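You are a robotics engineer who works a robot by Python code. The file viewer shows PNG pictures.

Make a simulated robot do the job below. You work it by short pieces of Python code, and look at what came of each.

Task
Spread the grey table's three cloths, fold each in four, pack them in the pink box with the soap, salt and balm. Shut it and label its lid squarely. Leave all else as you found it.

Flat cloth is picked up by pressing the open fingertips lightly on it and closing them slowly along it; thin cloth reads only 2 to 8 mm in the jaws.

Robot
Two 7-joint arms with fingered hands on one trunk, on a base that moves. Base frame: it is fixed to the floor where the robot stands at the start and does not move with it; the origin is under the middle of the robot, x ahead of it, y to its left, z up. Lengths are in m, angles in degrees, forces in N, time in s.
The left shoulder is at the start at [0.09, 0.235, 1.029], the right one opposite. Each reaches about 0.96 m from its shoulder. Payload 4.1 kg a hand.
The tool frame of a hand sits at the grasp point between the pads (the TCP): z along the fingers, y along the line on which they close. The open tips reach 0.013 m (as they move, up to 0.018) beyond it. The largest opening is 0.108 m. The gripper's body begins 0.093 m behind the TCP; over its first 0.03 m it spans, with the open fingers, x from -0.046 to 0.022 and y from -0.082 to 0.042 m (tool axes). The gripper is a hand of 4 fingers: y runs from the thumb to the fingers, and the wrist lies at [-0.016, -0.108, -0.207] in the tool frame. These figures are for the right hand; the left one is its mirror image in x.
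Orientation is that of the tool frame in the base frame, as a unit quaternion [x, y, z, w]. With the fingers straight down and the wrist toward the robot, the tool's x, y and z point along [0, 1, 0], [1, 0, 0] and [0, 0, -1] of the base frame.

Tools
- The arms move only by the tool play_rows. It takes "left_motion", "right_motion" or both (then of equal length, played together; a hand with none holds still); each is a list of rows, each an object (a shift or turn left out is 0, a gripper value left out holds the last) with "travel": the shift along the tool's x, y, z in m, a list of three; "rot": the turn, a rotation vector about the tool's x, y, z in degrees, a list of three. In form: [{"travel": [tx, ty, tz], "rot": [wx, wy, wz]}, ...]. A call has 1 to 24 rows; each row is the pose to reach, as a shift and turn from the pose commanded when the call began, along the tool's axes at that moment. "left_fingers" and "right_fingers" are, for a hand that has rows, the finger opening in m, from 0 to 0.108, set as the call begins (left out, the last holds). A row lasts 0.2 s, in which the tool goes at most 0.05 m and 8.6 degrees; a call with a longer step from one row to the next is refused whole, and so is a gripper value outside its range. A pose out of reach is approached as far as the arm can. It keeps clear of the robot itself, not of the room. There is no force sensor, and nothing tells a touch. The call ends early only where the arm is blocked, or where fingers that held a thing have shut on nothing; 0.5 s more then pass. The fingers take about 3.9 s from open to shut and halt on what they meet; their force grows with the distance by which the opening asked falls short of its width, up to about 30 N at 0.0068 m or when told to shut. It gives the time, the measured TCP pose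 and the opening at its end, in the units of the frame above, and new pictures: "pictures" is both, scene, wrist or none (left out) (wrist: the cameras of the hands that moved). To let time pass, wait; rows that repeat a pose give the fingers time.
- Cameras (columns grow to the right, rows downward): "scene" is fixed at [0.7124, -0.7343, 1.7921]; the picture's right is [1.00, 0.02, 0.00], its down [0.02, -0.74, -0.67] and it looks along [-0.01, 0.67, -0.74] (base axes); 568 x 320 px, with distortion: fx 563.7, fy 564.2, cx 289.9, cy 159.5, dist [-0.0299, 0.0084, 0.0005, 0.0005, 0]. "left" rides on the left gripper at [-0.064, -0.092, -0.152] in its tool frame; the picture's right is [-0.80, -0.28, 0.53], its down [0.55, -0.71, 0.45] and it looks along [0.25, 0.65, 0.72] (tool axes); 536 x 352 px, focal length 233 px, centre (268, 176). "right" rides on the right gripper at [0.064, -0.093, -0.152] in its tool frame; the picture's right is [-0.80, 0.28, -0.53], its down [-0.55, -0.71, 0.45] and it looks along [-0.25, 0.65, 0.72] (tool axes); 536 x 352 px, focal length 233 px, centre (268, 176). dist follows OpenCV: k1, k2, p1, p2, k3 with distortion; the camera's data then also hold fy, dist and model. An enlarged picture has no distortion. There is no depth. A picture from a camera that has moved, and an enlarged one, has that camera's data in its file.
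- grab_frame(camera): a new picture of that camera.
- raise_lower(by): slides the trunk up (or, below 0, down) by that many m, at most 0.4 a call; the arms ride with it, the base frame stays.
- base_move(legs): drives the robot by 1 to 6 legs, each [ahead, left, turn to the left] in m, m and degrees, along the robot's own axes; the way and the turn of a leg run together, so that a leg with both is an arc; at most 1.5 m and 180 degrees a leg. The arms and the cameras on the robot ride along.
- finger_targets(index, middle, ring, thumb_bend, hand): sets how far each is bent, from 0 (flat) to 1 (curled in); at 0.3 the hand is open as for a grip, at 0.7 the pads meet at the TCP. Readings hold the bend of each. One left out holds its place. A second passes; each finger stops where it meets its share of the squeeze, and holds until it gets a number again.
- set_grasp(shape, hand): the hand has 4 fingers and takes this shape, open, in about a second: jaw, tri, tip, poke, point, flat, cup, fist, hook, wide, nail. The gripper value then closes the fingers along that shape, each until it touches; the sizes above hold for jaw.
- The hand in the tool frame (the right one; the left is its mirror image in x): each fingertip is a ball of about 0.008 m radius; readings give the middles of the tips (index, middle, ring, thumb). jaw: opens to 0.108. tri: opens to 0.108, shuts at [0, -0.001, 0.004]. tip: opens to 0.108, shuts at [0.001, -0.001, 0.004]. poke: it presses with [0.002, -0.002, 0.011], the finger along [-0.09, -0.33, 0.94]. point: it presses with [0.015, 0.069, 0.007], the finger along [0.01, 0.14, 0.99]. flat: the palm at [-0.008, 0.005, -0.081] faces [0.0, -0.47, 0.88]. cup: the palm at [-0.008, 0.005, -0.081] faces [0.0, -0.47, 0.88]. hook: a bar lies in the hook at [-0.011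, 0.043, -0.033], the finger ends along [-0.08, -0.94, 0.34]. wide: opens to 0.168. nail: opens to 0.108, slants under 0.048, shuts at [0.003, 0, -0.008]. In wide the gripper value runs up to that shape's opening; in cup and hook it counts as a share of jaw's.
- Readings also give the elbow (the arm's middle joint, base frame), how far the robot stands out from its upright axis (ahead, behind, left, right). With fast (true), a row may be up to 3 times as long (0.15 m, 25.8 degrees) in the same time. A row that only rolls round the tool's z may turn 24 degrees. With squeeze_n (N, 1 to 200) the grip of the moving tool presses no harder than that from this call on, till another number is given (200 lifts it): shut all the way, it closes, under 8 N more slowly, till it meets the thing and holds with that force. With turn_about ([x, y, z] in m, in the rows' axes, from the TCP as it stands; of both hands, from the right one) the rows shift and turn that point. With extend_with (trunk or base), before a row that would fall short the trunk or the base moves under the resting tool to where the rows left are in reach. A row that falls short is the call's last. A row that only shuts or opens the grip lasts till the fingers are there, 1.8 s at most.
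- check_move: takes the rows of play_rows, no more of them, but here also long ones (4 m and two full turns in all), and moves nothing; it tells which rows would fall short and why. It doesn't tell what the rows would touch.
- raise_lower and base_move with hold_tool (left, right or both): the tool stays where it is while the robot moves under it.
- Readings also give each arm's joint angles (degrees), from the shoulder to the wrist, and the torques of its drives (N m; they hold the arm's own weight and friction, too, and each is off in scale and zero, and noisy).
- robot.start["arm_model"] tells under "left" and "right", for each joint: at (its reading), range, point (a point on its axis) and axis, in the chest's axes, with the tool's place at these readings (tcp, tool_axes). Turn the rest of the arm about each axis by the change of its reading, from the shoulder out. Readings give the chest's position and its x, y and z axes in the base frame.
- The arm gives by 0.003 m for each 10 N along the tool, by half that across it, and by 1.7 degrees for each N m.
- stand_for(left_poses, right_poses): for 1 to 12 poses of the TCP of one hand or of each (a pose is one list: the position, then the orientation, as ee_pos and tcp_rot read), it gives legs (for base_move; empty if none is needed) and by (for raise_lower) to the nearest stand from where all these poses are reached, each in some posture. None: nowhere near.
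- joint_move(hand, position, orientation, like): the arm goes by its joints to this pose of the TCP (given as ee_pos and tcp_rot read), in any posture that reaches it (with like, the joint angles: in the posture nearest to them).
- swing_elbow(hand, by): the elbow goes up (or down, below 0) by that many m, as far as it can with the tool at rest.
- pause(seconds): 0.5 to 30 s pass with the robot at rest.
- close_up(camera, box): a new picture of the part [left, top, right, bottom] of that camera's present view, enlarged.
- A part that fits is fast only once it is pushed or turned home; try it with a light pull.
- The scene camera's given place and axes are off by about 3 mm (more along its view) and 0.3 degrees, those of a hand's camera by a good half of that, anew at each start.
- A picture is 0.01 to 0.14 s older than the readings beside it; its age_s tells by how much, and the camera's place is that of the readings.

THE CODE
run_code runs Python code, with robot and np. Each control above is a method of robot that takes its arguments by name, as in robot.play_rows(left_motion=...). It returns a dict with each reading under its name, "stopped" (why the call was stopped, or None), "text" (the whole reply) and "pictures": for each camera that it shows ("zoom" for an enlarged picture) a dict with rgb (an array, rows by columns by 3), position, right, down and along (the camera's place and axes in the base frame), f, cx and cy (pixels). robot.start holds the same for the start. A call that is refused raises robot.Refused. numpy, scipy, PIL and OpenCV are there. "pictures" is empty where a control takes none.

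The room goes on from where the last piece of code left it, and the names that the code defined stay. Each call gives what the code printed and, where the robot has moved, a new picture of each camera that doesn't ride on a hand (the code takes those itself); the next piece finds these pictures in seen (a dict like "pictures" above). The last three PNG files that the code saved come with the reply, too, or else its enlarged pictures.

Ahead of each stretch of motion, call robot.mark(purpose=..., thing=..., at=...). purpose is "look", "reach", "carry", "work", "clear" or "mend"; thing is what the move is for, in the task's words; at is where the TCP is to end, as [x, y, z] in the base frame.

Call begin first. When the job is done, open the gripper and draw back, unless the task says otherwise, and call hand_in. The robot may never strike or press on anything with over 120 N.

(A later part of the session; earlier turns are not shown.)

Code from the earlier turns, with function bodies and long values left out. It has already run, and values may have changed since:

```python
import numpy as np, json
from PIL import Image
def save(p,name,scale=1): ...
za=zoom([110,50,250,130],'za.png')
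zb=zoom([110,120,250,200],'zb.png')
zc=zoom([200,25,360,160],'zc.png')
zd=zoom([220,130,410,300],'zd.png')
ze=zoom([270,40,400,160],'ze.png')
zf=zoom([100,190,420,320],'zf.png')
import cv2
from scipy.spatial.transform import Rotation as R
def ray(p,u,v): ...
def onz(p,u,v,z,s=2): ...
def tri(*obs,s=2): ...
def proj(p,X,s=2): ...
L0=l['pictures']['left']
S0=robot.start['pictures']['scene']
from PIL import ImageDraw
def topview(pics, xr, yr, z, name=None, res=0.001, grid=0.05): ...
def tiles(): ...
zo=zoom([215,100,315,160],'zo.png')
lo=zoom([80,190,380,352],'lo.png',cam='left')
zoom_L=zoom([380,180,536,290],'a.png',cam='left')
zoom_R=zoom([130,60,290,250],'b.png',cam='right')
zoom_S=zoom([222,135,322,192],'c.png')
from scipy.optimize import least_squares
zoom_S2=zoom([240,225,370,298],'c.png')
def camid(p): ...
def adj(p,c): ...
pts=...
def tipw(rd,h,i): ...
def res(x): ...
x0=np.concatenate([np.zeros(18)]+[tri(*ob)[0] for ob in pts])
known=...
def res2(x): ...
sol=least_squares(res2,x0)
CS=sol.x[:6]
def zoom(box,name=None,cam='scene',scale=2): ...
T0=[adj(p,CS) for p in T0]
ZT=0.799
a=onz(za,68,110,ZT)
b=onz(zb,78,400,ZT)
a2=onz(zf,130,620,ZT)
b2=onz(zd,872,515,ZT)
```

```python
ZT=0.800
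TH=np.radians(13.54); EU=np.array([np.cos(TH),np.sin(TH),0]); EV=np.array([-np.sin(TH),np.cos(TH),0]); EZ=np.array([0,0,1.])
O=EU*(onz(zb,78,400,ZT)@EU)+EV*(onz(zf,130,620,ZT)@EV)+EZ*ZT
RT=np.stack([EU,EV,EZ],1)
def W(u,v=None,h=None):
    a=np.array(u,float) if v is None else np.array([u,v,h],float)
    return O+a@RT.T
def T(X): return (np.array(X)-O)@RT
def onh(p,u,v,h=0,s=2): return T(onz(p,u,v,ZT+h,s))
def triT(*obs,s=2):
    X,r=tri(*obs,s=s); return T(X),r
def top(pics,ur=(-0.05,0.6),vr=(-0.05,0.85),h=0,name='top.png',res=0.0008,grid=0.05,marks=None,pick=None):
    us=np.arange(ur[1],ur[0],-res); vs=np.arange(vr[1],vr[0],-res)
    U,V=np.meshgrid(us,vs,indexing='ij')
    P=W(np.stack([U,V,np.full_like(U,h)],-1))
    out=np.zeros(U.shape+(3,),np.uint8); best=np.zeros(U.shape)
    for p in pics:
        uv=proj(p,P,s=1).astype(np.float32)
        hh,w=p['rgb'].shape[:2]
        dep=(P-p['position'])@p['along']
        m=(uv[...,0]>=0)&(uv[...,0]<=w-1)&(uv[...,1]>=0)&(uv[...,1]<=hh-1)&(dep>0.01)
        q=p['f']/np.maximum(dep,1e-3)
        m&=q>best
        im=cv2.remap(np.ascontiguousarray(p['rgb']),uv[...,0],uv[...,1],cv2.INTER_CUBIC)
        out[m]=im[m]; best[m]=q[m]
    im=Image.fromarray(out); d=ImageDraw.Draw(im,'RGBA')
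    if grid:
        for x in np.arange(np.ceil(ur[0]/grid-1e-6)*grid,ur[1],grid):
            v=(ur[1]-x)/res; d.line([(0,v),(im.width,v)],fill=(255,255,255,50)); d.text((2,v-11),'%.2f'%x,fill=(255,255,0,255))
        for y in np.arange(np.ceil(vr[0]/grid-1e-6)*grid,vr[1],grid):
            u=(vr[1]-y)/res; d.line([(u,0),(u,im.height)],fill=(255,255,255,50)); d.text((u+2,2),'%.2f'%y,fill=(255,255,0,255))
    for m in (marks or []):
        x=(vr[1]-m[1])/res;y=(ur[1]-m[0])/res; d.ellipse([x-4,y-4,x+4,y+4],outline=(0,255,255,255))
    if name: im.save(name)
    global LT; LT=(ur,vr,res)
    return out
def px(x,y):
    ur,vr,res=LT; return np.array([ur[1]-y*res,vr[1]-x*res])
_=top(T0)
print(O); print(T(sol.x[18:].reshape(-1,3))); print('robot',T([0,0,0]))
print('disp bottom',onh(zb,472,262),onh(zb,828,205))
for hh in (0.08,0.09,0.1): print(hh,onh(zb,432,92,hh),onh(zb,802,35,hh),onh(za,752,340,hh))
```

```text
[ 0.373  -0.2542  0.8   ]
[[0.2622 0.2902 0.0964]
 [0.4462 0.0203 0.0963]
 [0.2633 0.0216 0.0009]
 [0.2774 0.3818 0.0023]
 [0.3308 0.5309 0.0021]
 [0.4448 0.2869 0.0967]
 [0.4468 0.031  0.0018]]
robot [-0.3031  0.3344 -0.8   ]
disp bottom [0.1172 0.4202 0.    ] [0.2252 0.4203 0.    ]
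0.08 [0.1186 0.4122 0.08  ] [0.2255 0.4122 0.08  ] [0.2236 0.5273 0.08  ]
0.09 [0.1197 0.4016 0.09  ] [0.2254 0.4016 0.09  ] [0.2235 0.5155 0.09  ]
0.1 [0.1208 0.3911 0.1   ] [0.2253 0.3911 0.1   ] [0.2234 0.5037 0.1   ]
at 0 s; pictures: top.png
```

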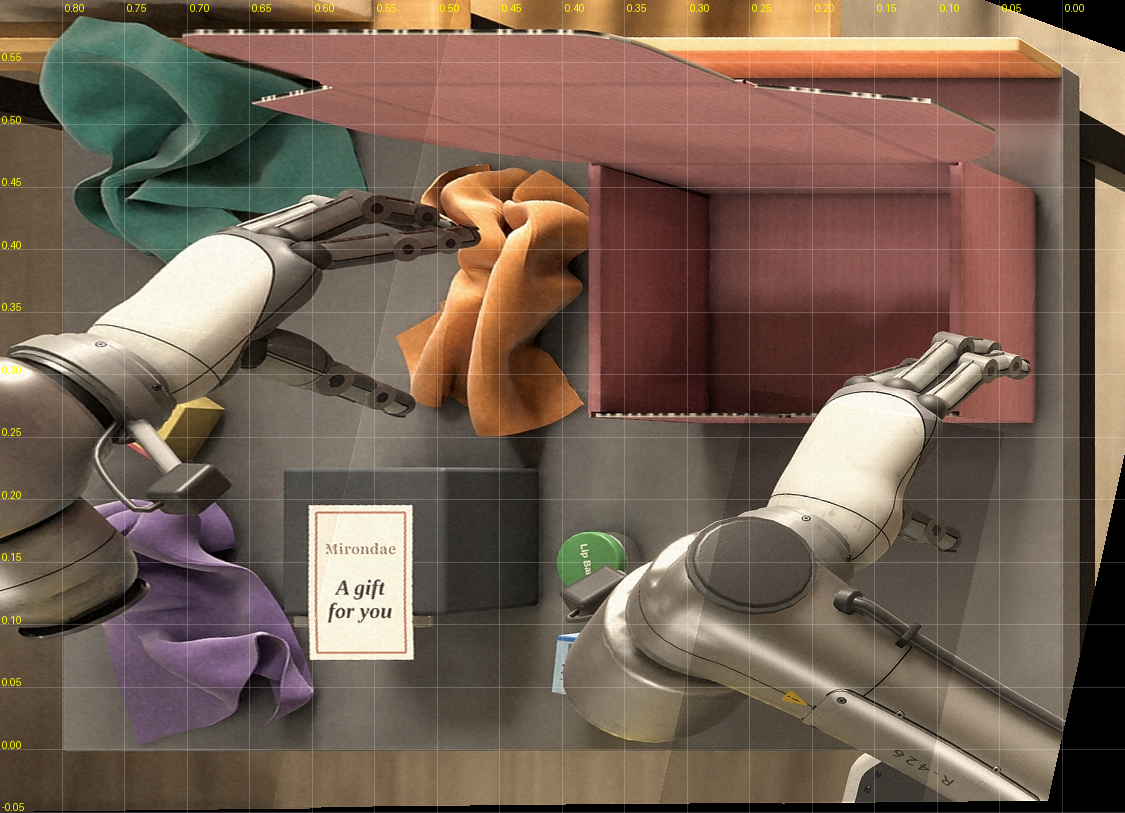

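```python
AM=robot.start['arm_model']
def fk(h,q):
    m=AM[h]; Rm=np.eye(3); t=np.zeros(3); P=[];A=[]
    for i in range(7):
        p=np.array(m['point'][i]); a=np.array(m['axis'][i]); a=a/np.linalg.norm(a)
        P.append(Rm@p+t); A.append(Rm@a)
        Ri=R.from_rotvec(a*np.radians(q[i]-m['at'][i])).as_matrix()
        t=t+Rm@(p-Ri@p); Rm=Rm@Ri
    return Rm@np.array(m['tcp'])+t, Rm@np.array(m['tool_axes']).T, np.array(P), np.array(A)
def chest(rd): return np.array(rd['chest position']), np.array(rd['chest axes']).T
for h in('left','right'):
    c,Rc=chest(robot.start); p,Rm,P,A=fk(h,robot.start[h+'_joint angles']); print(c+Rc@p,robot.start[h+'_ee_pos']); print(Rc@Rm)
def ik(h,pos,Rm,q0,c,Rc,iters=80):
    m=AM[h]; rng=np.array(m['range']); q=np.array(q0,float); pt=Rc.T@(pos-c); Rt=Rc.T@Rm
    mid=rng.mean(1); half=(rng[:,1]-rng[:,0])/2
    for it in range(iters):
        p,Rr,P,A=fk(h,q)
        e=np.concatenate([pt-p,0.3*R.from_matrix(Rt@Rr.T).as_rotvec()])
        J=np.concatenate([np.cross(A,p-P).T,0.3*A.T])
        Ji=J.T@np.linalg.inv(J@J.T+1e-4*np.eye(6))
        g=-((q-mid)/half)**5*0.25
        dq=Ji@e+(np.eye(7)-Ji@J)@g*(it<iters-10)
        dq*=min(1,0.25/max(1e-9,np.abs(dq).max()))
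        q=np.clip(q+np.degrees(dq),rng[:,0]+1,rng[:,1]-1)
    p,Rr,P,A=fk(h,q)
    err=np.linalg.norm(pt-p)+0.3*np.linalg.norm(R.from_matrix(Rt@Rr.T).as_rotvec())
    marg=np.minimum(q-rng[:,0],rng[:,1]-q).min()
    return q,err,marg,c+P@Rc.T
R_DOWN=np.array([[0,1,0],[1,0,0],[0,0,-1.]]).T
def ori(yaw=0,pitch=0,roll=0):
    # table frame. yaw: about vertical (left +); pitch>0: fingers tip away from the wrist (toward tool +y); roll>0: fingers tip toward tool +x
    return RT@R.from_euler('z',yaw,degrees=True).as_matrix()@R_DOWN@R.from_euler('x',-pitch,degrees=True).as_matrix()@R.from_euler('y',roll,degrees=True).as_matrix()
print(RT.T@ori(0,20,0)); print(RT.T@ori(0,0,20))
def chest_at(u,v,head,z):
    p=W(u,v,0); p[2]=z; return p, R.from_euler('z',13.54+head,degrees=True).as_matrix()
tests={'left':[((0.33,0.53,0.01),-20),((0.49,0.56,0.01),-20),((0.45,0.72,0.01),0),((0.03,0.72,0.01),0),((0.03,0.27,0.01),-30),((0.23,0.27,0.01),-30),((0.03,0.27,0.25),-30),((0.35,0.2,0.15),-30),((0.4,0.55,0.28),-20)],
       'right':[((0.28,0.38,0.01),20),((0.45,0.38,0.01),20),((0.03,0.04,0.01),20),((0.23,0.04,0.01),20),((0.07,0.35,0.02),30),((0.35,0.1,0.15),0),((0.03,0.04,0.25),20),((0.4,0.35,0.28),20)]}
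for base in [(-0.30,0.334,-13.8,1.015),(-0.30,0.334,-13.8,1.27),(-0.30,0.334,0,1.27),(-0.30,0.334,0,1.36)]:
    c,Rc=chest_at(*base); print(base)
    for h in tests:
        print('  ',h,[(round(e,3),int(m)) for q,e,m,P in [ik(h,W(p),ori(y),AM[h]['at'],c,Rc) for p,y in tests[h]]])
```

```text
[0.6016 0.1733 0.9427] [0.6058, 0.1736, 0.9395]
[[ 0.0003  1.      0.0045]
 [ 1.     -0.0003 -0.0014]
 [-0.0013  0.0045 -1.    ]]
[ 0.603  -0.2093  0.9551] [0.6069, -0.2092, 0.9522]
[[ 0.0005  1.      0.0028]
 [ 1.     -0.0005  0.0003]
 [ 0.0003  0.0028 -1.    ]]
[[ 0.      0.9397  0.342 ]
 [ 1.     -0.     -0.    ]
 [ 0.      0.342  -0.9397]]
[[-0.      1.      0.    ]
 [ 0.9397  0.      0.342 ]
 [ 0.342   0.     -0.9397]]
(-0.3, 0.334, -13.8, 1.015)
   left [(np.float64(0.0), 11), (np.float64(0.0), 44), (np.float64(0.0), 40), (np.float64(0.069), 1), (np.float64(0.288), 1), (np.float64(0.0), 5), (np.float64(0.101), 1), (np.float64(0.0), 33), (np.float64(0.0), 36)]
   right [(np.float64(0.0), 44), (np.float64(0.0), 14), (np.float64(0.003), 1), (np.float64(0.0), 22), (np.float64(0.0), 16), (np.float64(0.0), 37), (np.float64(0.0), 17), (np.float64(0.0), 11)]
(-0.3, 0.334, -13.8, 1.27)
   left [(np.float64(0.0), 32), (np.float64(0.0), 63), (np.float64(0.0), 59), (np.float64(0.0), 15), (np.float64(0.0), 15), (np.float64(0.0), 29), (np.float64(0.273), 1), (np.float64(0.0), 39), (np.float64(0.0), 24)]
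   right [(np.float64(0.0), 30), (np.float64(0.165), 1), (np.float64(0.0), 13), (np.float64(0.0), 30), (np.float64(0.0), 8), (np.float64(0.0), 46), (np.float64(0.004), 1), (np.float64(0.0), 28)]
(-0.3, 0.334, 0, 1.27)
   left [(np.float64(0.0), 41), (np.float64(0.0), 58), (np.float64(0.0), 70), (np.float64(0.0), 12), (np.float64(0.0), 20), (np.float64(0.0), 39), (np.float64(0.138), 1), (np.float64(0.0), 42), (np.float64(0.0), 35)]
   right [(np.float64(0.0), 22), (np.float64(0.0), 30), (np.float64(0.0), 11), (np.float64(0.0), 24), (np.float64(0.0), 4), (np.float64(0.0), 38), (np.float64(0.099), 1), (np.float64(0.0), 41)]
(-0.3, 0.334, 0, 1.36)
   left [(np.float64(0.0), 54), (np.float64(0.0), 43), (np.float64(0.0), 54), (np.float64(0.0), 27), (np.float64(0.0), 34), (np.float64(0.0), 40), (np.float64(0.036), 1), (np.float64(0.0), 36), (np.float64(0.0), 38)]
   right [(np.float64(0.0), 15), (np.float64(0.0), 3), (np.float64(0.0), 4), (np.float64(0.0), 18), (np.float64(0.045), 1), (np.float64(0.0), 28), (np.float64(0.048), 1), (np.float64(0.0), 47)]
at 0 s; pictures: none, as the robot has not moved
```

```python
def ikbest(h,pos,Rm,c,Rc,seeds=None):
    best=None
    s0=np.array(AM[h]['at'])
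    for d in ([0]*7,[-40,-20,0,-20,0,0,0],[-50,-30,20,0,0,30*(1 if h=='left' else -1),0]):
        r=ik(h,pos,Rm,s0+np.array(d),c,Rc)
        sc=r[2]-1000*r[1]
        if best is None or sc>best[0]: best=(sc,r)
    return best[1]
tests={'left':[((0.33,0.53,0.01),-30),((0.45,0.72,0.01),0),((0.03,0.72,0.01),0),((0.03,0.27,0.01),-35),((0.22,0.27,0.01),-35),((0.15,0.27,0.25),-35),((0.35,0.2,0.15),-30),((0.4,0.55,0.3),-30),((0.15,0.27,0.01),-90),((0.15,0.05,0.01),-90)],
       'right':[((0.28,0.38,0.01),30),((0.45,0.56,0.01),30),((0.03,0.04,0.01),35),((0.22,0.04,0.01),35),((0.07,0.35,0.02),30),((0.35,0.1,0.15),0),((0.15,0.04,0.25),35),((0.4,0.35,0.3),30),((0.15,0.04,0.01),90),((0.15,0.27,0.01),90)]}
for base in [(-0.30,0.334,-13.8,1.27),(-0.30,0.334,-13.8,1.35),(-0.38,0.30,0,1.2),(-0.38,0.30,0,1.28),(-0.38,0.30,0,1.35),(-0.44,0.30,0,1.25)]:
    c,Rc=chest_at(*base); print(base)
    for h in tests:
        print('  ',h,[(int(m) if e<0.002 else 'X') for q,e,m,P in [ikbest(h,W(p),ori(y),c,Rc) for p,y in tests[h]]])
c,Rc=chest_at(-0.38,0.30,0,1.28)
for h in tests:
    for p,y in tests[h]:
        q,e,m,P=ikbest(h,W(p),ori(y),c,Rc); print(h,p,y,q.round(0),T(P[3]).round(2))
```

```text
(-0.3, 0.334, -13.8, 1.27)
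   left [33, 60, 15, 15, 28, 'X', 39, 27, 23, 38]
   right [31, 'X', 19, 26, 8, 46, 2, 11, 'X', 'X']
(-0.3, 0.334, -13.8, 1.35)
   left [45, 69, 28, 27, 41, 1, 47, 28, 34, 33]
   right [26, 'X', 14, 30, 'X', 38, 16, 13, 'X', 'X']
(-0.38, 0.3, 0, 1.2)
   left [51, 50, 11, 12, 38, 13, 44, 49, 36, 29]
   right [44, 'X', 14, 3, 20, 49, 2, 4, 'X', 'X']
(-0.38, 0.3, 0, 1.28)
   left [60, 31, 21, 23, 48, 14, 40, 54, 44, 25]
   right [39, 'X', 18, 26, 10, 47, 6, 6, 'X', 'X']
(-0.38, 0.3, 0, 1.35)
   left [62, 'X', 32, 34, 44, 19, 36, 58, 49, 19]
   right [34, 'X', 13, 31, 4, 42, 15, 7, 'X', 'X']
(-0.44, 0.3, 0, 1.25)
   left [63, 'X', 22, 25, 47, 24, 35, 51, 51, 22]
   right [24, 'X', 25, 'X', 19, 38, 'X', 'X', 'X', 'X']
left (0.33, 0.53, 0.01) -30 [ 36.  38. -46.  83.  46. -50.  12.] [-0.07  0.73  0.25]
left (0.45, 0.72, 0.01) 0 [ 55.  34. -57.  33.  65. -34.  11.] [0.02 0.68 0.33]
left (0.03, 0.72, 0.01) 0 [ -5.  79. -49. 122.  -2. -39.  83.] [-0.31  0.91  0.39]
left (0.03, 0.27, 0.01) -35 [ 20.  23. -71. 120.  -0. -77.  48.] [-0.16  0.66  0.15]
left (0.22, 0.27, 0.01) -35 [ 44.  26. -72.  96.  22. -57.  49.] [-0.02  0.64  0.24]
left (0.15, 0.27, 0.25) -35 [ 75.  42. -79. 129.  43. -73.  74.] [0.06 0.69 0.45]
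left (0.35, 0.2, 0.15) -30 [ 69.  18. -72.  76.  44. -58.  49.] [0.07 0.55 0.37]
left (0.4, 0.55, 0.3) -30 [ 69.  55. -56.  86.  75. -61.  14.] [0.01 0.77 0.46]
left (0.15, 0.27, 0.01) -90 [ 44.  29. -64.  99.  65. -56. -23.] [-0.03  0.66  0.25]
left (0.15, 0.05, 0.01) -90 [ 61.   2. -78.  71.  68. -44. -13.] [0.03 0.46 0.29]
right (0.28, 0.38, 0.01) 30 [  81.   17. -105.   63. -120.   30. -121.] [0.08 0.08 0.43]
right (0.45, 0.56, 0.01) 30 [  74.  -17.   41.   17. -163.   45. -168.] [0.03 0.24 0.37]
right (0.03, 0.04, 0.01) 35 [  31.   75.  -68.  121. -146.   33. -140.] [-0.17 -0.29  0.4 ]
right (0.22, 0.04, 0.01) 35 [  79.   57. -120.   87. -125.    5. -131.] [ 0.01 -0.17  0.49]
right (0.07, 0.35, 0.02) 30 [  73.   26.  -98.  110. -153.   64.  -90.] [0.07 0.01 0.4 ]
right (0.35, 0.1, 0.15) 0 [  83.   51.  -95.   79. -116.   44. -118.] [ 0.04 -0.13  0.51]
right (0.15, 0.04, 0.25) 35 [  69.   86.  -76.  115.  -96.   39. -166.] [-0.13 -0.28  0.55]
right (0.4, 0.35, 0.3) 30 [  92.   27.  -81.   51.  -90.   51. -165.] [0.09 0.04 0.53]
right (0.15, 0.04, 0.01) 90 [  31.   43.  -33.   66.  -89.   74. -171.] [-0.1  -0.17  0.25]
right (0.15, 0.27, 0.01) 90 [  47.   34.  -62.   75.  -90.   53. -171.] [-0.01 -0.09  0.28]
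at 0 s; pictures: none, as the robot has not moved
```

```python
from scipy.spatial.transform import Slerp
from scipy.interpolate import PchipInterpolator
RD=robot.start; CMD={}
def meas(h,rd=None):
    rd=rd or RD; return np.array(rd[h+'_ee_pos']),R.from_quat(rd[h+'_tcp_rot']).as_matrix()
def sync(hs=('left','right')):
    for h in hs: CMD[h]=meas(h)
sync()
def ypr(Rm):
    M=RT.T@Rm@np.eye(3)
    # M = Rz(yaw) R_DOWN Rx(-pitch) Ry(roll)
    a=R.from_matrix(R_DOWN.T@M).as_euler('ZXY',degrees=True)
    return np.array([-a[0],-a[1],a[2]])
def status(rd=None):
    rd=rd or RD
    print('t',rd['t'],'stopped',rd['stopped'])
    for h in('left','right'):
        p,Rm=meas(h,rd)
        print(' ',h,'T',T(p),'ypr',ypr(Rm).round(1),'err',(T(p)-T(CMD[h][0])).round(4),'w',rd[h+'_gripper_width'],rd[h+'_shape'],'q',rd[h+'_joint angles'])
def upd(r,resync=False):
    global RD
    RD=r
    if resync: sync()
    return r
def tips(h,rd=None):
    rd=rd or RD; return np.array([T(tipw(rd,h,i)) for i in range(4)])
def rows_from(h,poses):
    p0,R0_=CMD[h]
    return [{'travel':[float(x) for x in R0_.T@(p-p0)],'rot':[float(x) for x in np.degrees(R.from_matrix(R0_.T@Rm).as_rotvec())]} for p,Rm in poses]
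def plan(wps,step=0.04,astep=7.,n=None,smooth=True):
    # wps: {hand:[(table pos, Rm or (yaw,pitch,roll))...]} same count per hand
    hs=list(wps); K=len(wps[hs[0]]); P={};Q={}
    for h in hs:
        P[h]=np.array([CMD[h][0]]+[W(np.array(p,float)) for p,o in wps[h]])
        Q[h]=R.from_matrix([CMD[h][1]]+[o if np.shape(o)==(3,3) else ori(*o) for p,o in wps[h]])
    steps=np.broadcast_to(step,(K,))
    seg=np.array([max([1e-3]+[max(np.linalg.norm(P[h][k+1]-P[h][k])/steps[k],np.degrees((Q[h][k].inv()*Q[h][k+1]).magnitude())/astep) for h in hs]) for k in range(K)])
    s=np.concatenate([[0],np.cumsum(seg)]); N=n or max(1,int(np.ceil(s[-1]-1e-6)))
    while True:
        ts=np.linspace(0,s[-1],N+1); ts[-1]=s[-1]; out={}; ok=True
        for h in hs:
            pp=PchipInterpolator(s,P[h])(ts) if smooth and K>1 else np.stack([np.interp(ts,s,P[h][:,i]) for i in range(3)],1)
            qq=Slerp(s,Q[h])(ts)
            if np.linalg.norm(np.diff(pp,axis=0),axis=1).max()>0.0495 or np.degrees((qq[:-1].inv()*qq[1:]).magnitude()).max()>8.5: ok=False
            out[h]=list(zip(pp[1:],qq.as_matrix()[1:]))
        if ok: return out
        N+=1
def play(poses,lf=None,rf=None,pictures=None,**kw):
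    N=len(next(iter(poses.values()))); nc=int(np.ceil(N/24)); idx=np.array_split(np.arange(N),nc)
    for j,ix in enumerate(idx):
        a=dict(kw)
        for h in poses: a[h+'_motion']=rows_from(h,[poses[h][i] for i in ix])
        if j==0:
            if lf is not None: a['left_fingers']=lf
            if rf is not None: a['right_fingers']=rf
        if pictures and j==nc-1: a['pictures']=pictures
        r=upd(robot.play_rows(**a))
        if r['stopped']:
            print('STOPPED',r['stopped']); print(r['text'][:600]); sync(poses.keys()); return r
        for h in poses: CMD[h]=poses[h][ix[-1]]
    return r
def go(left=None,right=None,step=0.04,astep=7.,n=None,smooth=True,**kw):
    w={}
    if left is not None: w['left']=left
    if right is not None: w['right']=right
    return play(plan(w,step,astep,n,smooth),**kw)
def check(left=None,right=None):
    a={}
    for h,w in(('left',left),('right',right)):
        if w is not None: a[h+'_motion']=rows_from(h,[(W(np.array(p,float)),o if np.shape(o)==(3,3) else ori(*o)) for p,o in w])
    print(robot.check_move(**a)['text'][:900])
def mark(purpose,thing,at): robot.mark(purpose=purpose,thing=thing,at=[float(x) for x in W(np.array(at,float))])
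def frame(cam,name=None,scale=2):
    p=robot.grab_frame(camera=cam)['pictures'][cam]
    if cam=='scene': p=adj(p,CS)
    if name: save(p,name,scale)
    return p
print(ypr(ori(30,20,10)))
mark('reach','orange cloth',(0.225,0.475,0.39))
upd(robot.raise_lower(by=0.25),True)
tgt=W(-0.38,0.30,0); x,y,hd=RD['robot x, y, heading']; d=R.from_euler('z',-hd,degrees=True).apply([tgt[0]-x,tgt[1]-y,0])
upd(robot.base_move(legs=[[float(d[0]),float(d[1]),13.54-hd]]),True)
status(); print(RD['robot x, y, heading'],T(RD['chest position']))
L1=frame('left','l.png');R1=frame('right','r.png')
```

```text
[30. 20. 10.]
t 5.6 stopped None
  left T [0.2303 0.4688 0.3895] ypr [ 0.1 -0.2  0. ] err [0. 0. 0.] w 0.1076 jaw q [69.2, 58.5, -45.7, 129.1, 61.2, -99.5, 76.0]
  right T [0.2329 0.0859 0.4016] ypr [ 0.1 -0.2  0. ] err [0. 0. 0.] w 0.1079 jaw q [71.3, 63.8, -37.9, 107.6, -112.7, 94.2, -128.2]
[-0.0624, -0.0593, 13.9] [-0.37    0.2933  0.4652]
at 6 s; pictures: scene, l.png, r.png
```

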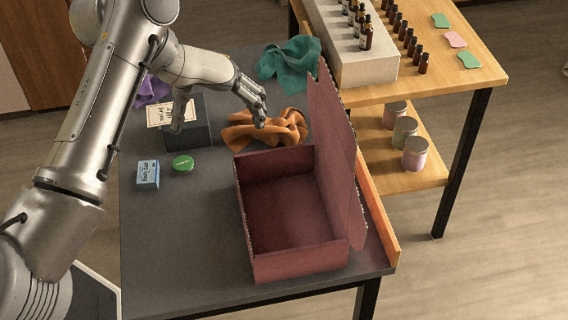

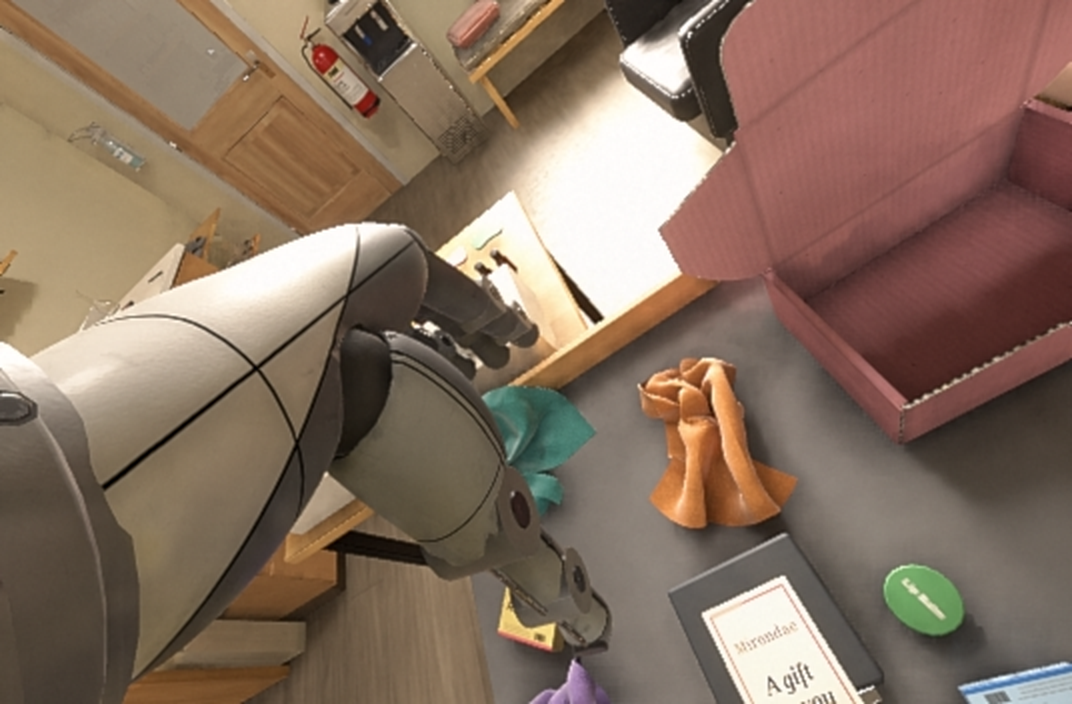

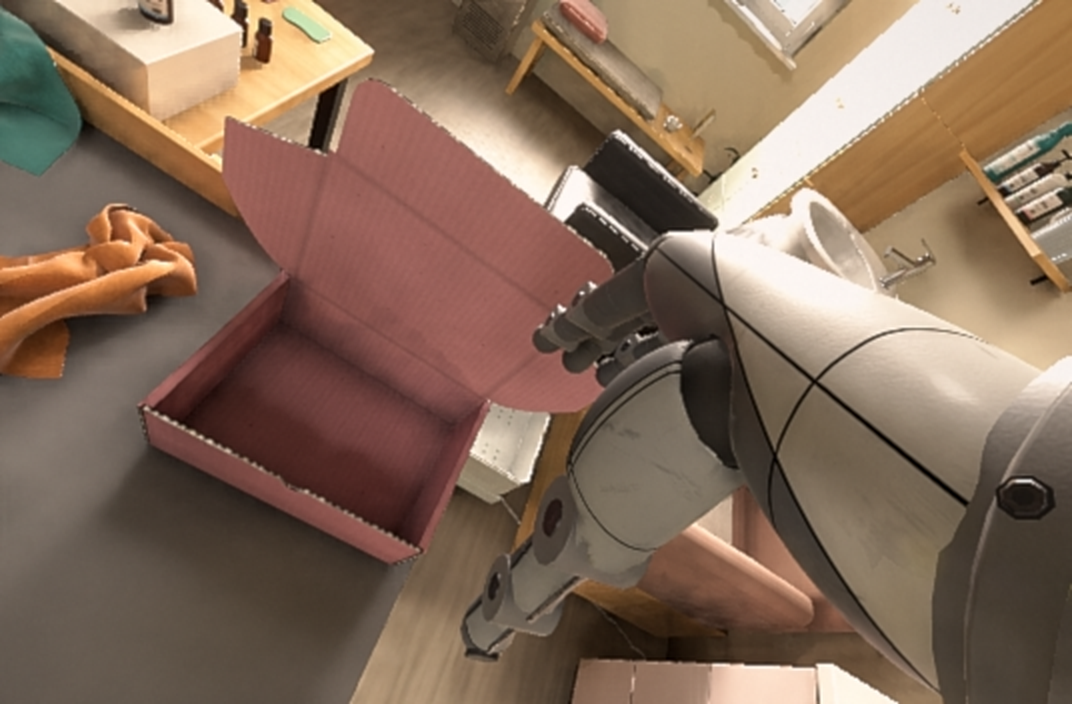

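```python
lo1=zoom([290,170,430,272],'a.png',cam='left')
ro1=zoom([0,90,150,200],'b.png',cam='right')
rb1=zoom([50,25,330,290],'c.png',cam='right')
```

```text
at 6 s; pictures: a.png, b.png, c.png
```

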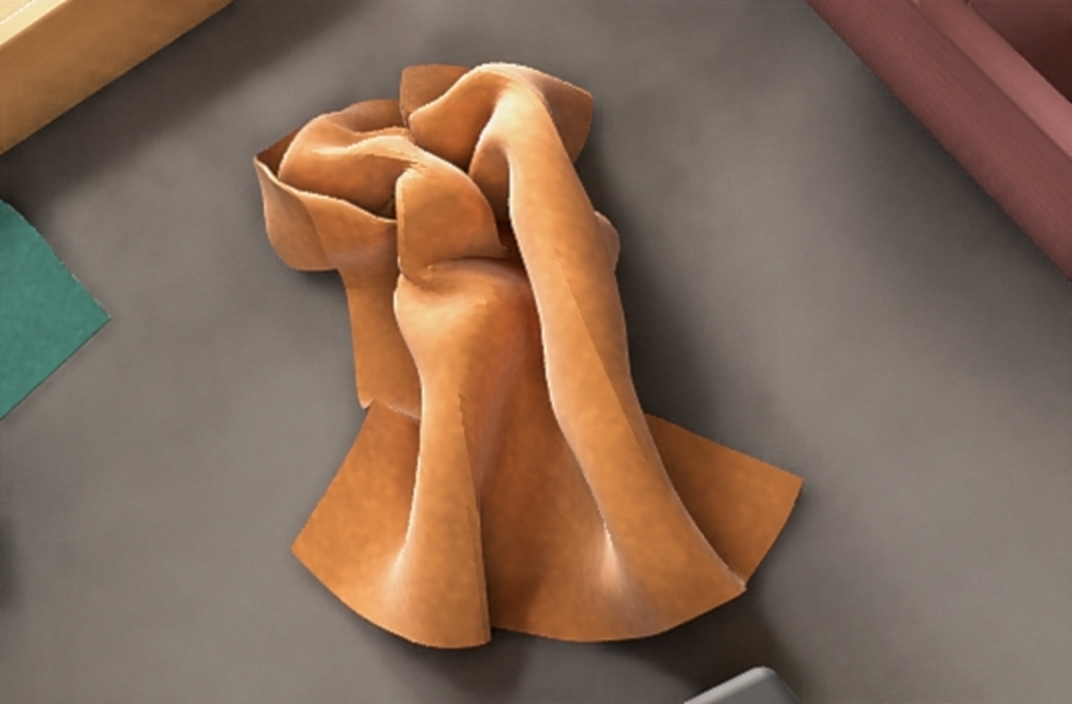

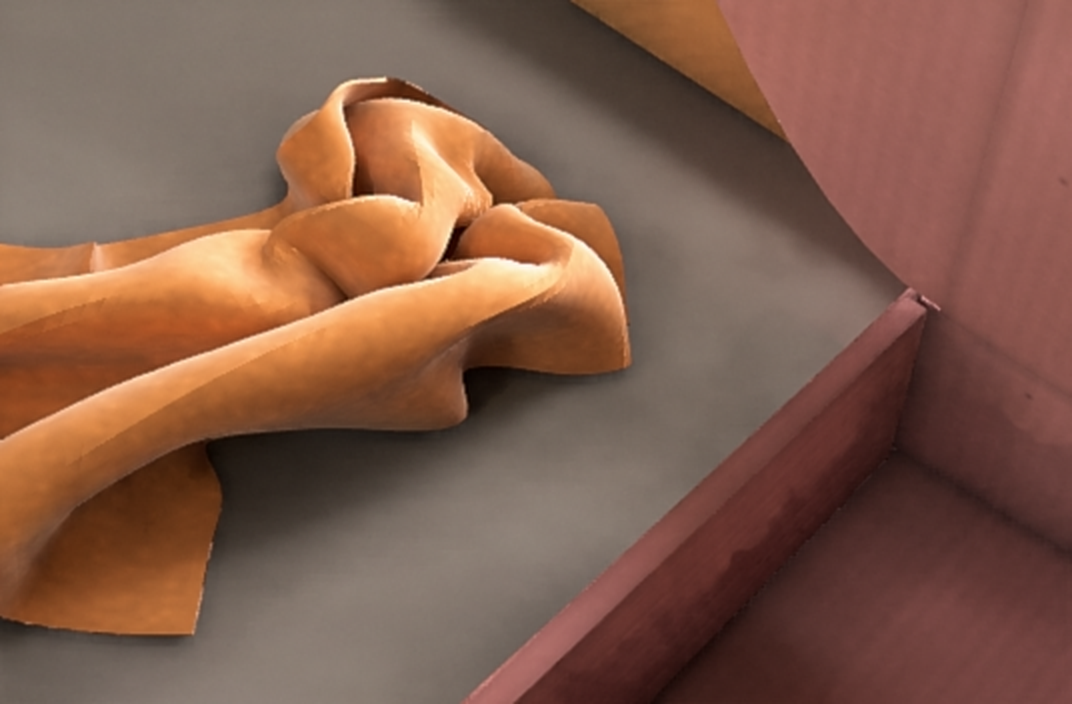

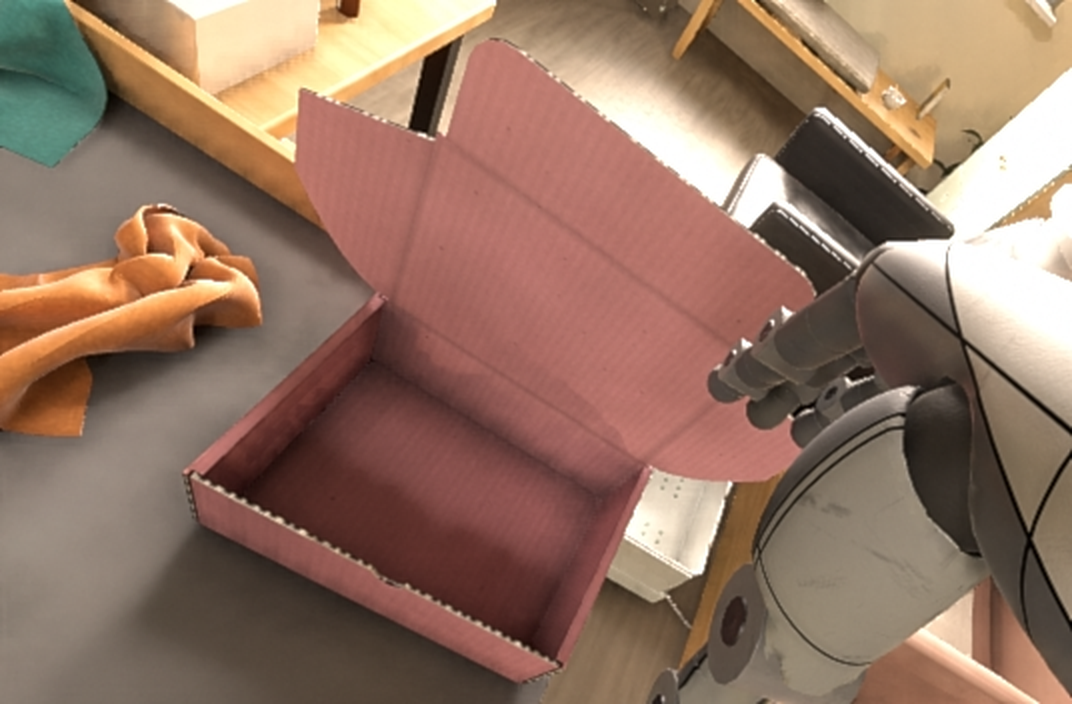

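```python
lb1=zoom([310,0,536,230],'a.png',cam='left')
sg1=zoom([115,140,215,198],'b.png')
lg1=zoom([230,255,536,352],'c.png',cam='left')
```

```text
at 6 s; pictures: a.png, b.png, c.png
```

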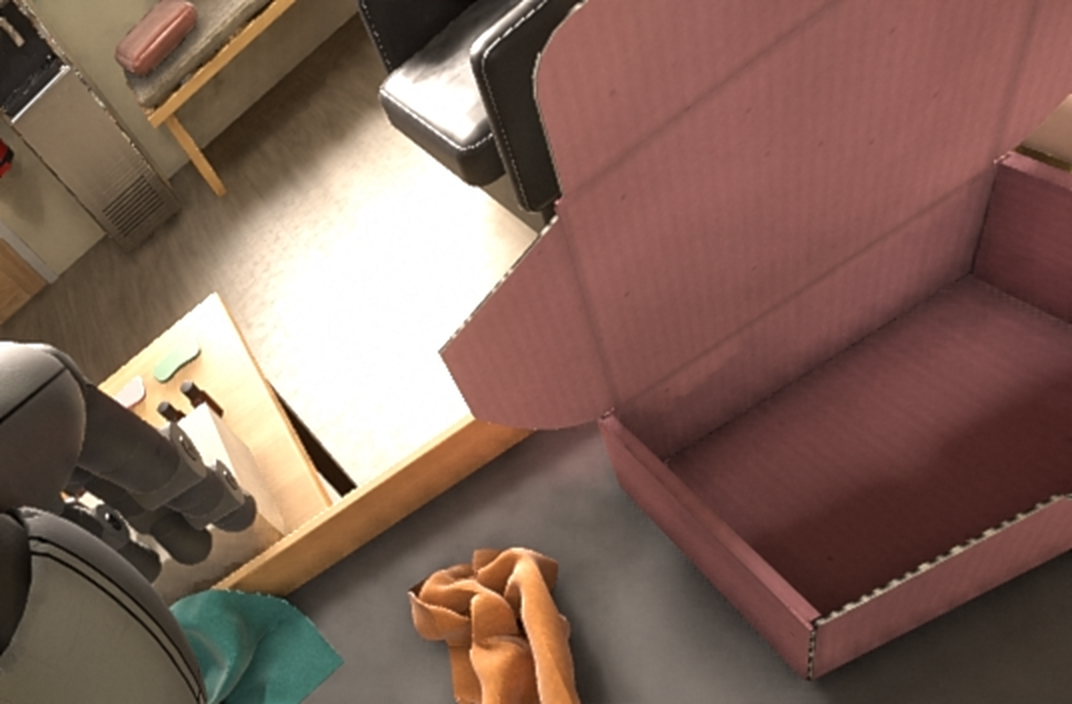

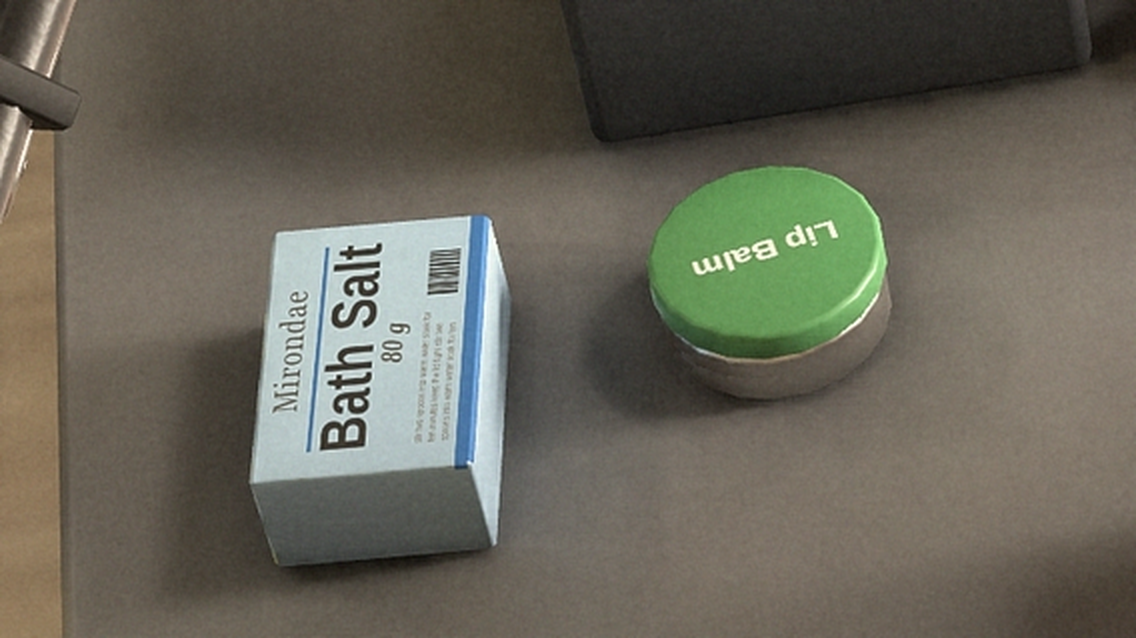

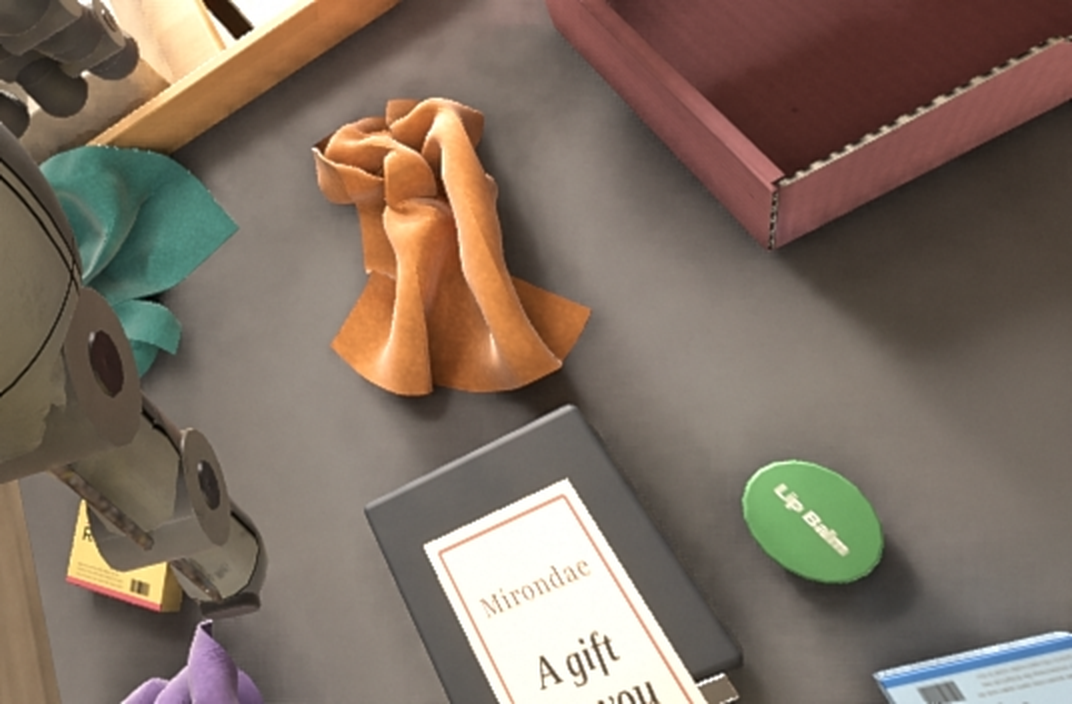

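```python
print('A',triT((lo1,803,480),(ro1,194,634)),triT((lo1,803,480),(zoom_S,163,203)),triT((lo1,803,480),(lo,951,540)))
print('B',triT((lo1,292,549),(zo,386,89)),triT((lo1,292,549),(lo,546,668)))
print('peak1',triT((lo1,745,585),(zo,97,325)))
print('peak2',triT((lo1,489,641),(zo,178,215)))
print('teal corner',triT((lo1,110,319),(rb1,53,167)))
print('wing tip',triT((lb1,440,353),(rb1,300,89),(ze,422,165)))
print('wing root top',triT((lb1,556,215),(rb1,435,141),(ze,474,236)))
print('wing tip low',triT((lb1,474,418),(rb1,295,162)))
print('box FL top',triT((lb1,813,624),(rb1,186,472)),'bot',triT((lb1,808,679),(rb1,194,521)))
print('BR inner top',triT((lb1,998,162),(rb1,641,466)))
print('disp corners',triT((lg1,572,404),(zb,802,35)),triT((lg1,364,502),(za,752,340)))
print('label',triT((lg1,568,479),(za,699,556)),triT((lg1,424,546),(za,675,388)))
print('salt top',[onh(sg1,*p,0.03) for p in [(273,233),(490,215),(473,462),(249,484)]],'bot',onh(sg1,277,565),onh(sg1,497,545))
_=top([L1,lo1,lg1],(0.2,0.55),(0.3,0.65),res=0.0005,grid=0.02)
```

```text
A (array([ 0.2781,  0.381 , -0.0026]), [0.0017, 0.0017]) (array([0.2778, 0.3811, 0.0025]), [0.0006, 0.0006]) (array([0.2777, 0.3812, 0.0042]), [0.0003, 0.0003])
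B (array([0.3309, 0.5284, 0.0045]), [0.0001, 0.0001]) (array([0.3301, 0.5281, 0.0055]), [0.0005, 0.0005])
peak1 (array([0.2492, 0.4111, 0.055 ]), [0.0008, 0.0008])
peak2 (array([0.2746, 0.4831, 0.0164]), [0.0001, 0.0001])
teal corner (array([ 0.4467,  0.5569, -0.0072]), [0.0009, 0.0009])
wing tip (array([0.4462, 0.3617, 0.2368]), [0.0021, 0.0023, 0.0006])
wing root top (array([0.4464, 0.2793, 0.268 ]), [0.0033, 0.0032, 0.0011])
wing tip low (array([0.4483, 0.3627, 0.1711]), [0.0009, 0.0009])
box FL top (array([0.2635, 0.2873, 0.0965]), [0.0024, 0.0024]) bot (array([0.2623, 0.2875, 0.0044]), [0.003, 0.003])
BR inner top (array([0.4444, 0.032 , 0.0968]), [0.0044, 0.0044])
disp corners (array([0.2257, 0.4172, 0.0753]), [0.0002, 0.0002]) (array([0.225 , 0.532 , 0.0766]), [0.0015, 0.0015])
label (array([0.1981, 0.4373, 0.0773]), [0.0005, 0.0005]) (array([0.198 , 0.5135, 0.0772]), [0.0, 0.0])
salt top [array([0.0513, 0.3796, 0.03  ]), array([0.0961, 0.3747, 0.03  ]), array([0.0889, 0.307 , 0.03  ]), array([0.0442, 0.3111, 0.03  ])] bot [0.0438 0.3145 0.    ] [0.0885 0.31   0.    ]
at 6 s; pictures: top.png
```

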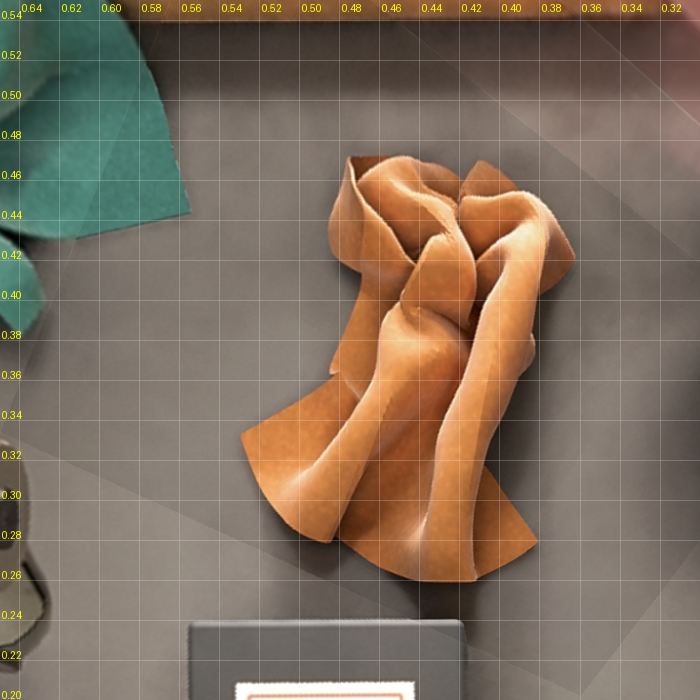

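```python
c,Rc=chest(RD)
q,e,m,P=ik('right',W(0.24,0.32,0.17),ori(55),[40,35,-60,90,60,-55,0],c,Rc); print(q,e,m,T(P[3]))
check(left=[((0.33,0.53,0.2),(-60,0,0)),((0.331,0.511,0.05),(-90,0,0))])
mark('reach','orange cloth',(0.331,0.511,0.06))
upd(robot.set_grasp(shape='tip',hand='left'))
print(RD['left_fingertips'],RD['left_bend'])
go(left=[((0.32,0.52,0.18),(-65,0,0)),((0.331,0.511,0.06),(-90,0,0))],step=0.03,lf=0.026)
status(); print(RD['left_fingertips'],RD['left_bend']); print(tips('left'))
L2=frame('left','l.png')
```

```text
[ 61.22    36.8044 -65.6663 109.389   53.2158 -60.6445  29.6573] 2.493260818013231e-16 34.61101874665847 [ 0.0468 -0.0874  0.3467]
every row is in reach
left fingertips at the last pose, as now bent (base frame): [[0.579, 0.259, 0.847], [0.598, 0.262, 0.847], [0.616, 0.267, 0.851], [0.566, 0.381, 0.849]]
[[-0.0015, 0.0604, 0.0038], [0.0103, -0.004, -0.0493], [0.027, -0.0082, -0.0536], [0.0067, -0.0609, 0.002]] [0.31, 0.92, 0.92, 0.31]
t 9.9 stopped None
  left T [0.3301 0.5113 0.0605] ypr [-90.    0.2   0.1] err [-0.0009  0.0003  0.0005] w 0.0239 tip q [54.2, 40.8, -49.1, 68.0, 98.8, -70.8, -66.0]
  right T [0.2319 0.0862 0.4023] ypr [ 0.1 -0.2  0. ] err [-0.001   0.0002  0.0007] w 0.1079 jaw q [71.3, 63.9, -37.8, 107.8, -112.6, 94.3, -128.1]
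[[0.0005, 0.0201, 0.0044], [0.0101, -0.0039, -0.0513], [0.0276, -0.0068, -0.0603], [0.0006, -0.0214, 0.0032]] [0.6, 0.93, 0.95, 0.61]
[[0.3306 0.4912 0.0562]
 [0.3401 0.5154 0.1118]
 [0.3576 0.5184 0.1208]
 [0.3307 0.5327 0.0572]]
at 10 s; pictures: scene, l.png
```

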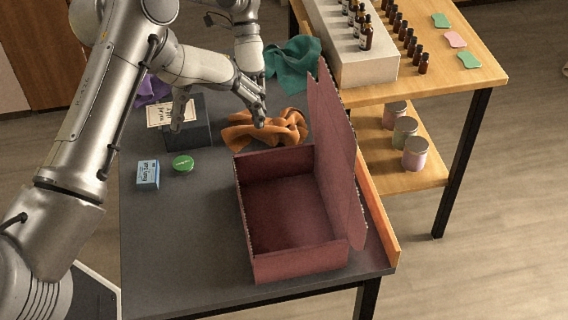

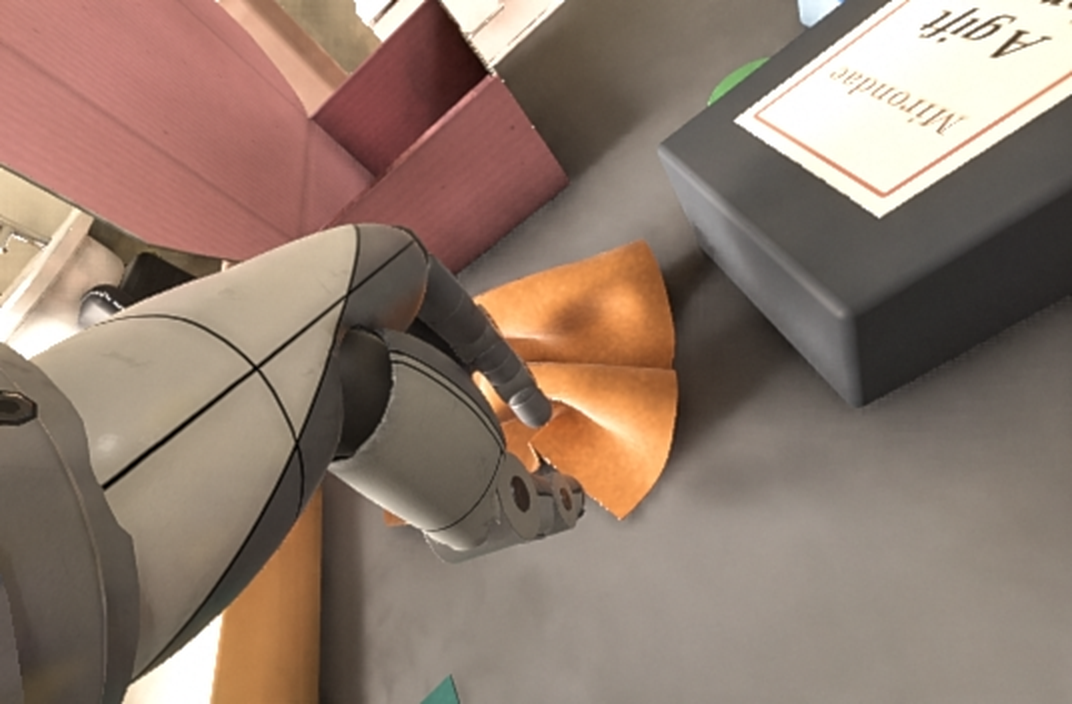

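```python
print('B',triT((L2,620,520),(lo1,292,549)),onh(L2,620,520,0.002))
print('disp bottom FL', onh(L2,860,407,0), 'box FL bot',onh(L2,568,184,0), triT((L2,568,184),(zoom_L,357,513)),triT((L2,568,184),(rb1,194,521)))
c,Rc=chest(RD)
q0=np.array(RD['right_joint angles'])
for tp,yw in[((0.22,0.30,0.20),55),((0.15,0.25,0.25),55)]:
    q,e,m,P=ik('right',W(*tp),ori(yw),[40,35,-60,90,60,-55,0],c,Rc); print(q)
    for s in np.linspace(0,1,11):
        p,Rm,P,A=fk('right',q0+(q-q0)*s); print('  ',T(c+Rc@p).round(2),T(c+Rc@P[5]).round(2),(RT.T@Rc@Rm[:,2]).round(1))
```

```text
B (array([0.332 , 0.5291, 0.0013]), [0.0002, 0.0002]) [0.3315 0.5294 0.002 ]
disp bottom FL [0.2213 0.5349 0.    ] box FL bot [0.2651 0.2852 0.    ] (array([0.2641, 0.2891, 0.0024]), [0.001, 0.001]) (array([0.2626, 0.2879, 0.0011]), [0.0026, 0.0026])
[ 63.0364  41.9865 -65.6018 116.2813  55.3713 -61.7101  32.8025]
   [0.23 0.09 0.4 ] [0.12 0.07 0.61] [ 0. -0. -1.]
   [0.18 0.2  0.41] [0.11 0.08 0.6 ] [-0.2  0.4 -0.9]
   [0.13 0.28 0.45] [0.11 0.09 0.59] [-0.4  0.8 -0.5]
   [0.11 0.33 0.52] [0.11 0.1  0.59] [-0.4  0.9 -0. ]
   [0.12 0.35 0.59] [0.12 0.11 0.58] [-0.2  0.9  0.4]
   [0.18 0.35 0.62] [0.13 0.12 0.56] [0.2 0.7 0.7]
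   [0.25 0.34 0.6 ] [0.15 0.13 0.54] [0.7 0.5 0.5]
   [0.31 0.33 0.52] [0.16 0.15 0.52] [0.9 0.4 0.1]
   [0.33 0.32 0.41] [0.17 0.16 0.49] [ 0.9  0.3 -0.4]
   [0.29 0.32 0.3 ] [0.17 0.18 0.45] [ 0.5  0.1 -0.9]
   [0.22 0.3  0.2 ] [0.17 0.2  0.41] [-0. -0. -1.]
[ 63.9406  54.0543 -63.8356 133.734   58.0876 -64.1876  40.1813]
   [0.23 0.09 0.4 ] [0.12 0.07 0.61] [ 0. -0. -1.]
   [0.17 0.19 0.41] [0.1  0.08 0.6 ] [-0.2  0.4 -0.9]
   [0.11 0.27 0.46] [0.09 0.09 0.6 ] [-0.4  0.8 -0.5]
   [0.07 0.32 0.53] [0.08 0.09 0.6 ] [-0.4  0.9 -0. ]
   [0.08 0.33 0.6 ] [0.08 0.1  0.59] [-0.2  0.9  0.4]
   [0.12 0.33 0.63] [0.09 0.1  0.58] [0.2 0.7 0.6]
   [0.18 0.32 0.62] [0.09 0.11 0.57] [0.6 0.6 0.5]
   [0.24 0.31 0.55] [0.1  0.12 0.55] [0.9 0.5 0.1]
   [0.25 0.3  0.45] [0.11 0.13 0.52] [ 0.8  0.3 -0.5]
   [0.22 0.28 0.34] [0.11 0.14 0.49] [ 0.5  0.2 -0.9]
   [0.15 0.25 0.25] [0.1  0.15 0.46] [-0. -0. -1.]
at 10 s; pictures: none, as the robot has not moved
```

```python
tp=(0.19,0.27,0.22)
q,e,m,P=ik('right',W(*tp),ori(55),[40,35,-60,90,60,-55,0],c,Rc); print(q)
mark('reach','orange cloth',tp)
try:
    upd(robot.joint_move(hand='right',position=[float(x) for x in W(*tp)],orientation=[float(x) for x in R.from_matrix(ori(55)).as_quat()],like=[float(x) for x in q])); sync(['right'])
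    upd(robot.set_grasp(shape='tip',hand='right'))
except robot.Refused as ex: print('refused',ex)
status()
R2=frame('right','r.png')
```

```text
[ 62.587   48.1993 -64.6555 124.5389  56.4645 -62.6655  35.4194]
t 15.2 stopped None
  left T [0.3308 0.5113 0.0602] ypr [-90.   -0.1   0.1] err [-0.0002  0.0003  0.0002] w 0.0239 tip q [54.3, 40.7, -49.2, 67.8, 98.6, -70.9, -65.9]
  right T [0.19   0.2696 0.22  ] ypr [54.8 -0.   0. ] err [ 0.      0.     -0.0001] w 0.1037 tip q [62.0, 48.1, -63.8, 125.4, 55.9, -63.8, 35.9]
at 15 s; pictures: scene, r.png
```

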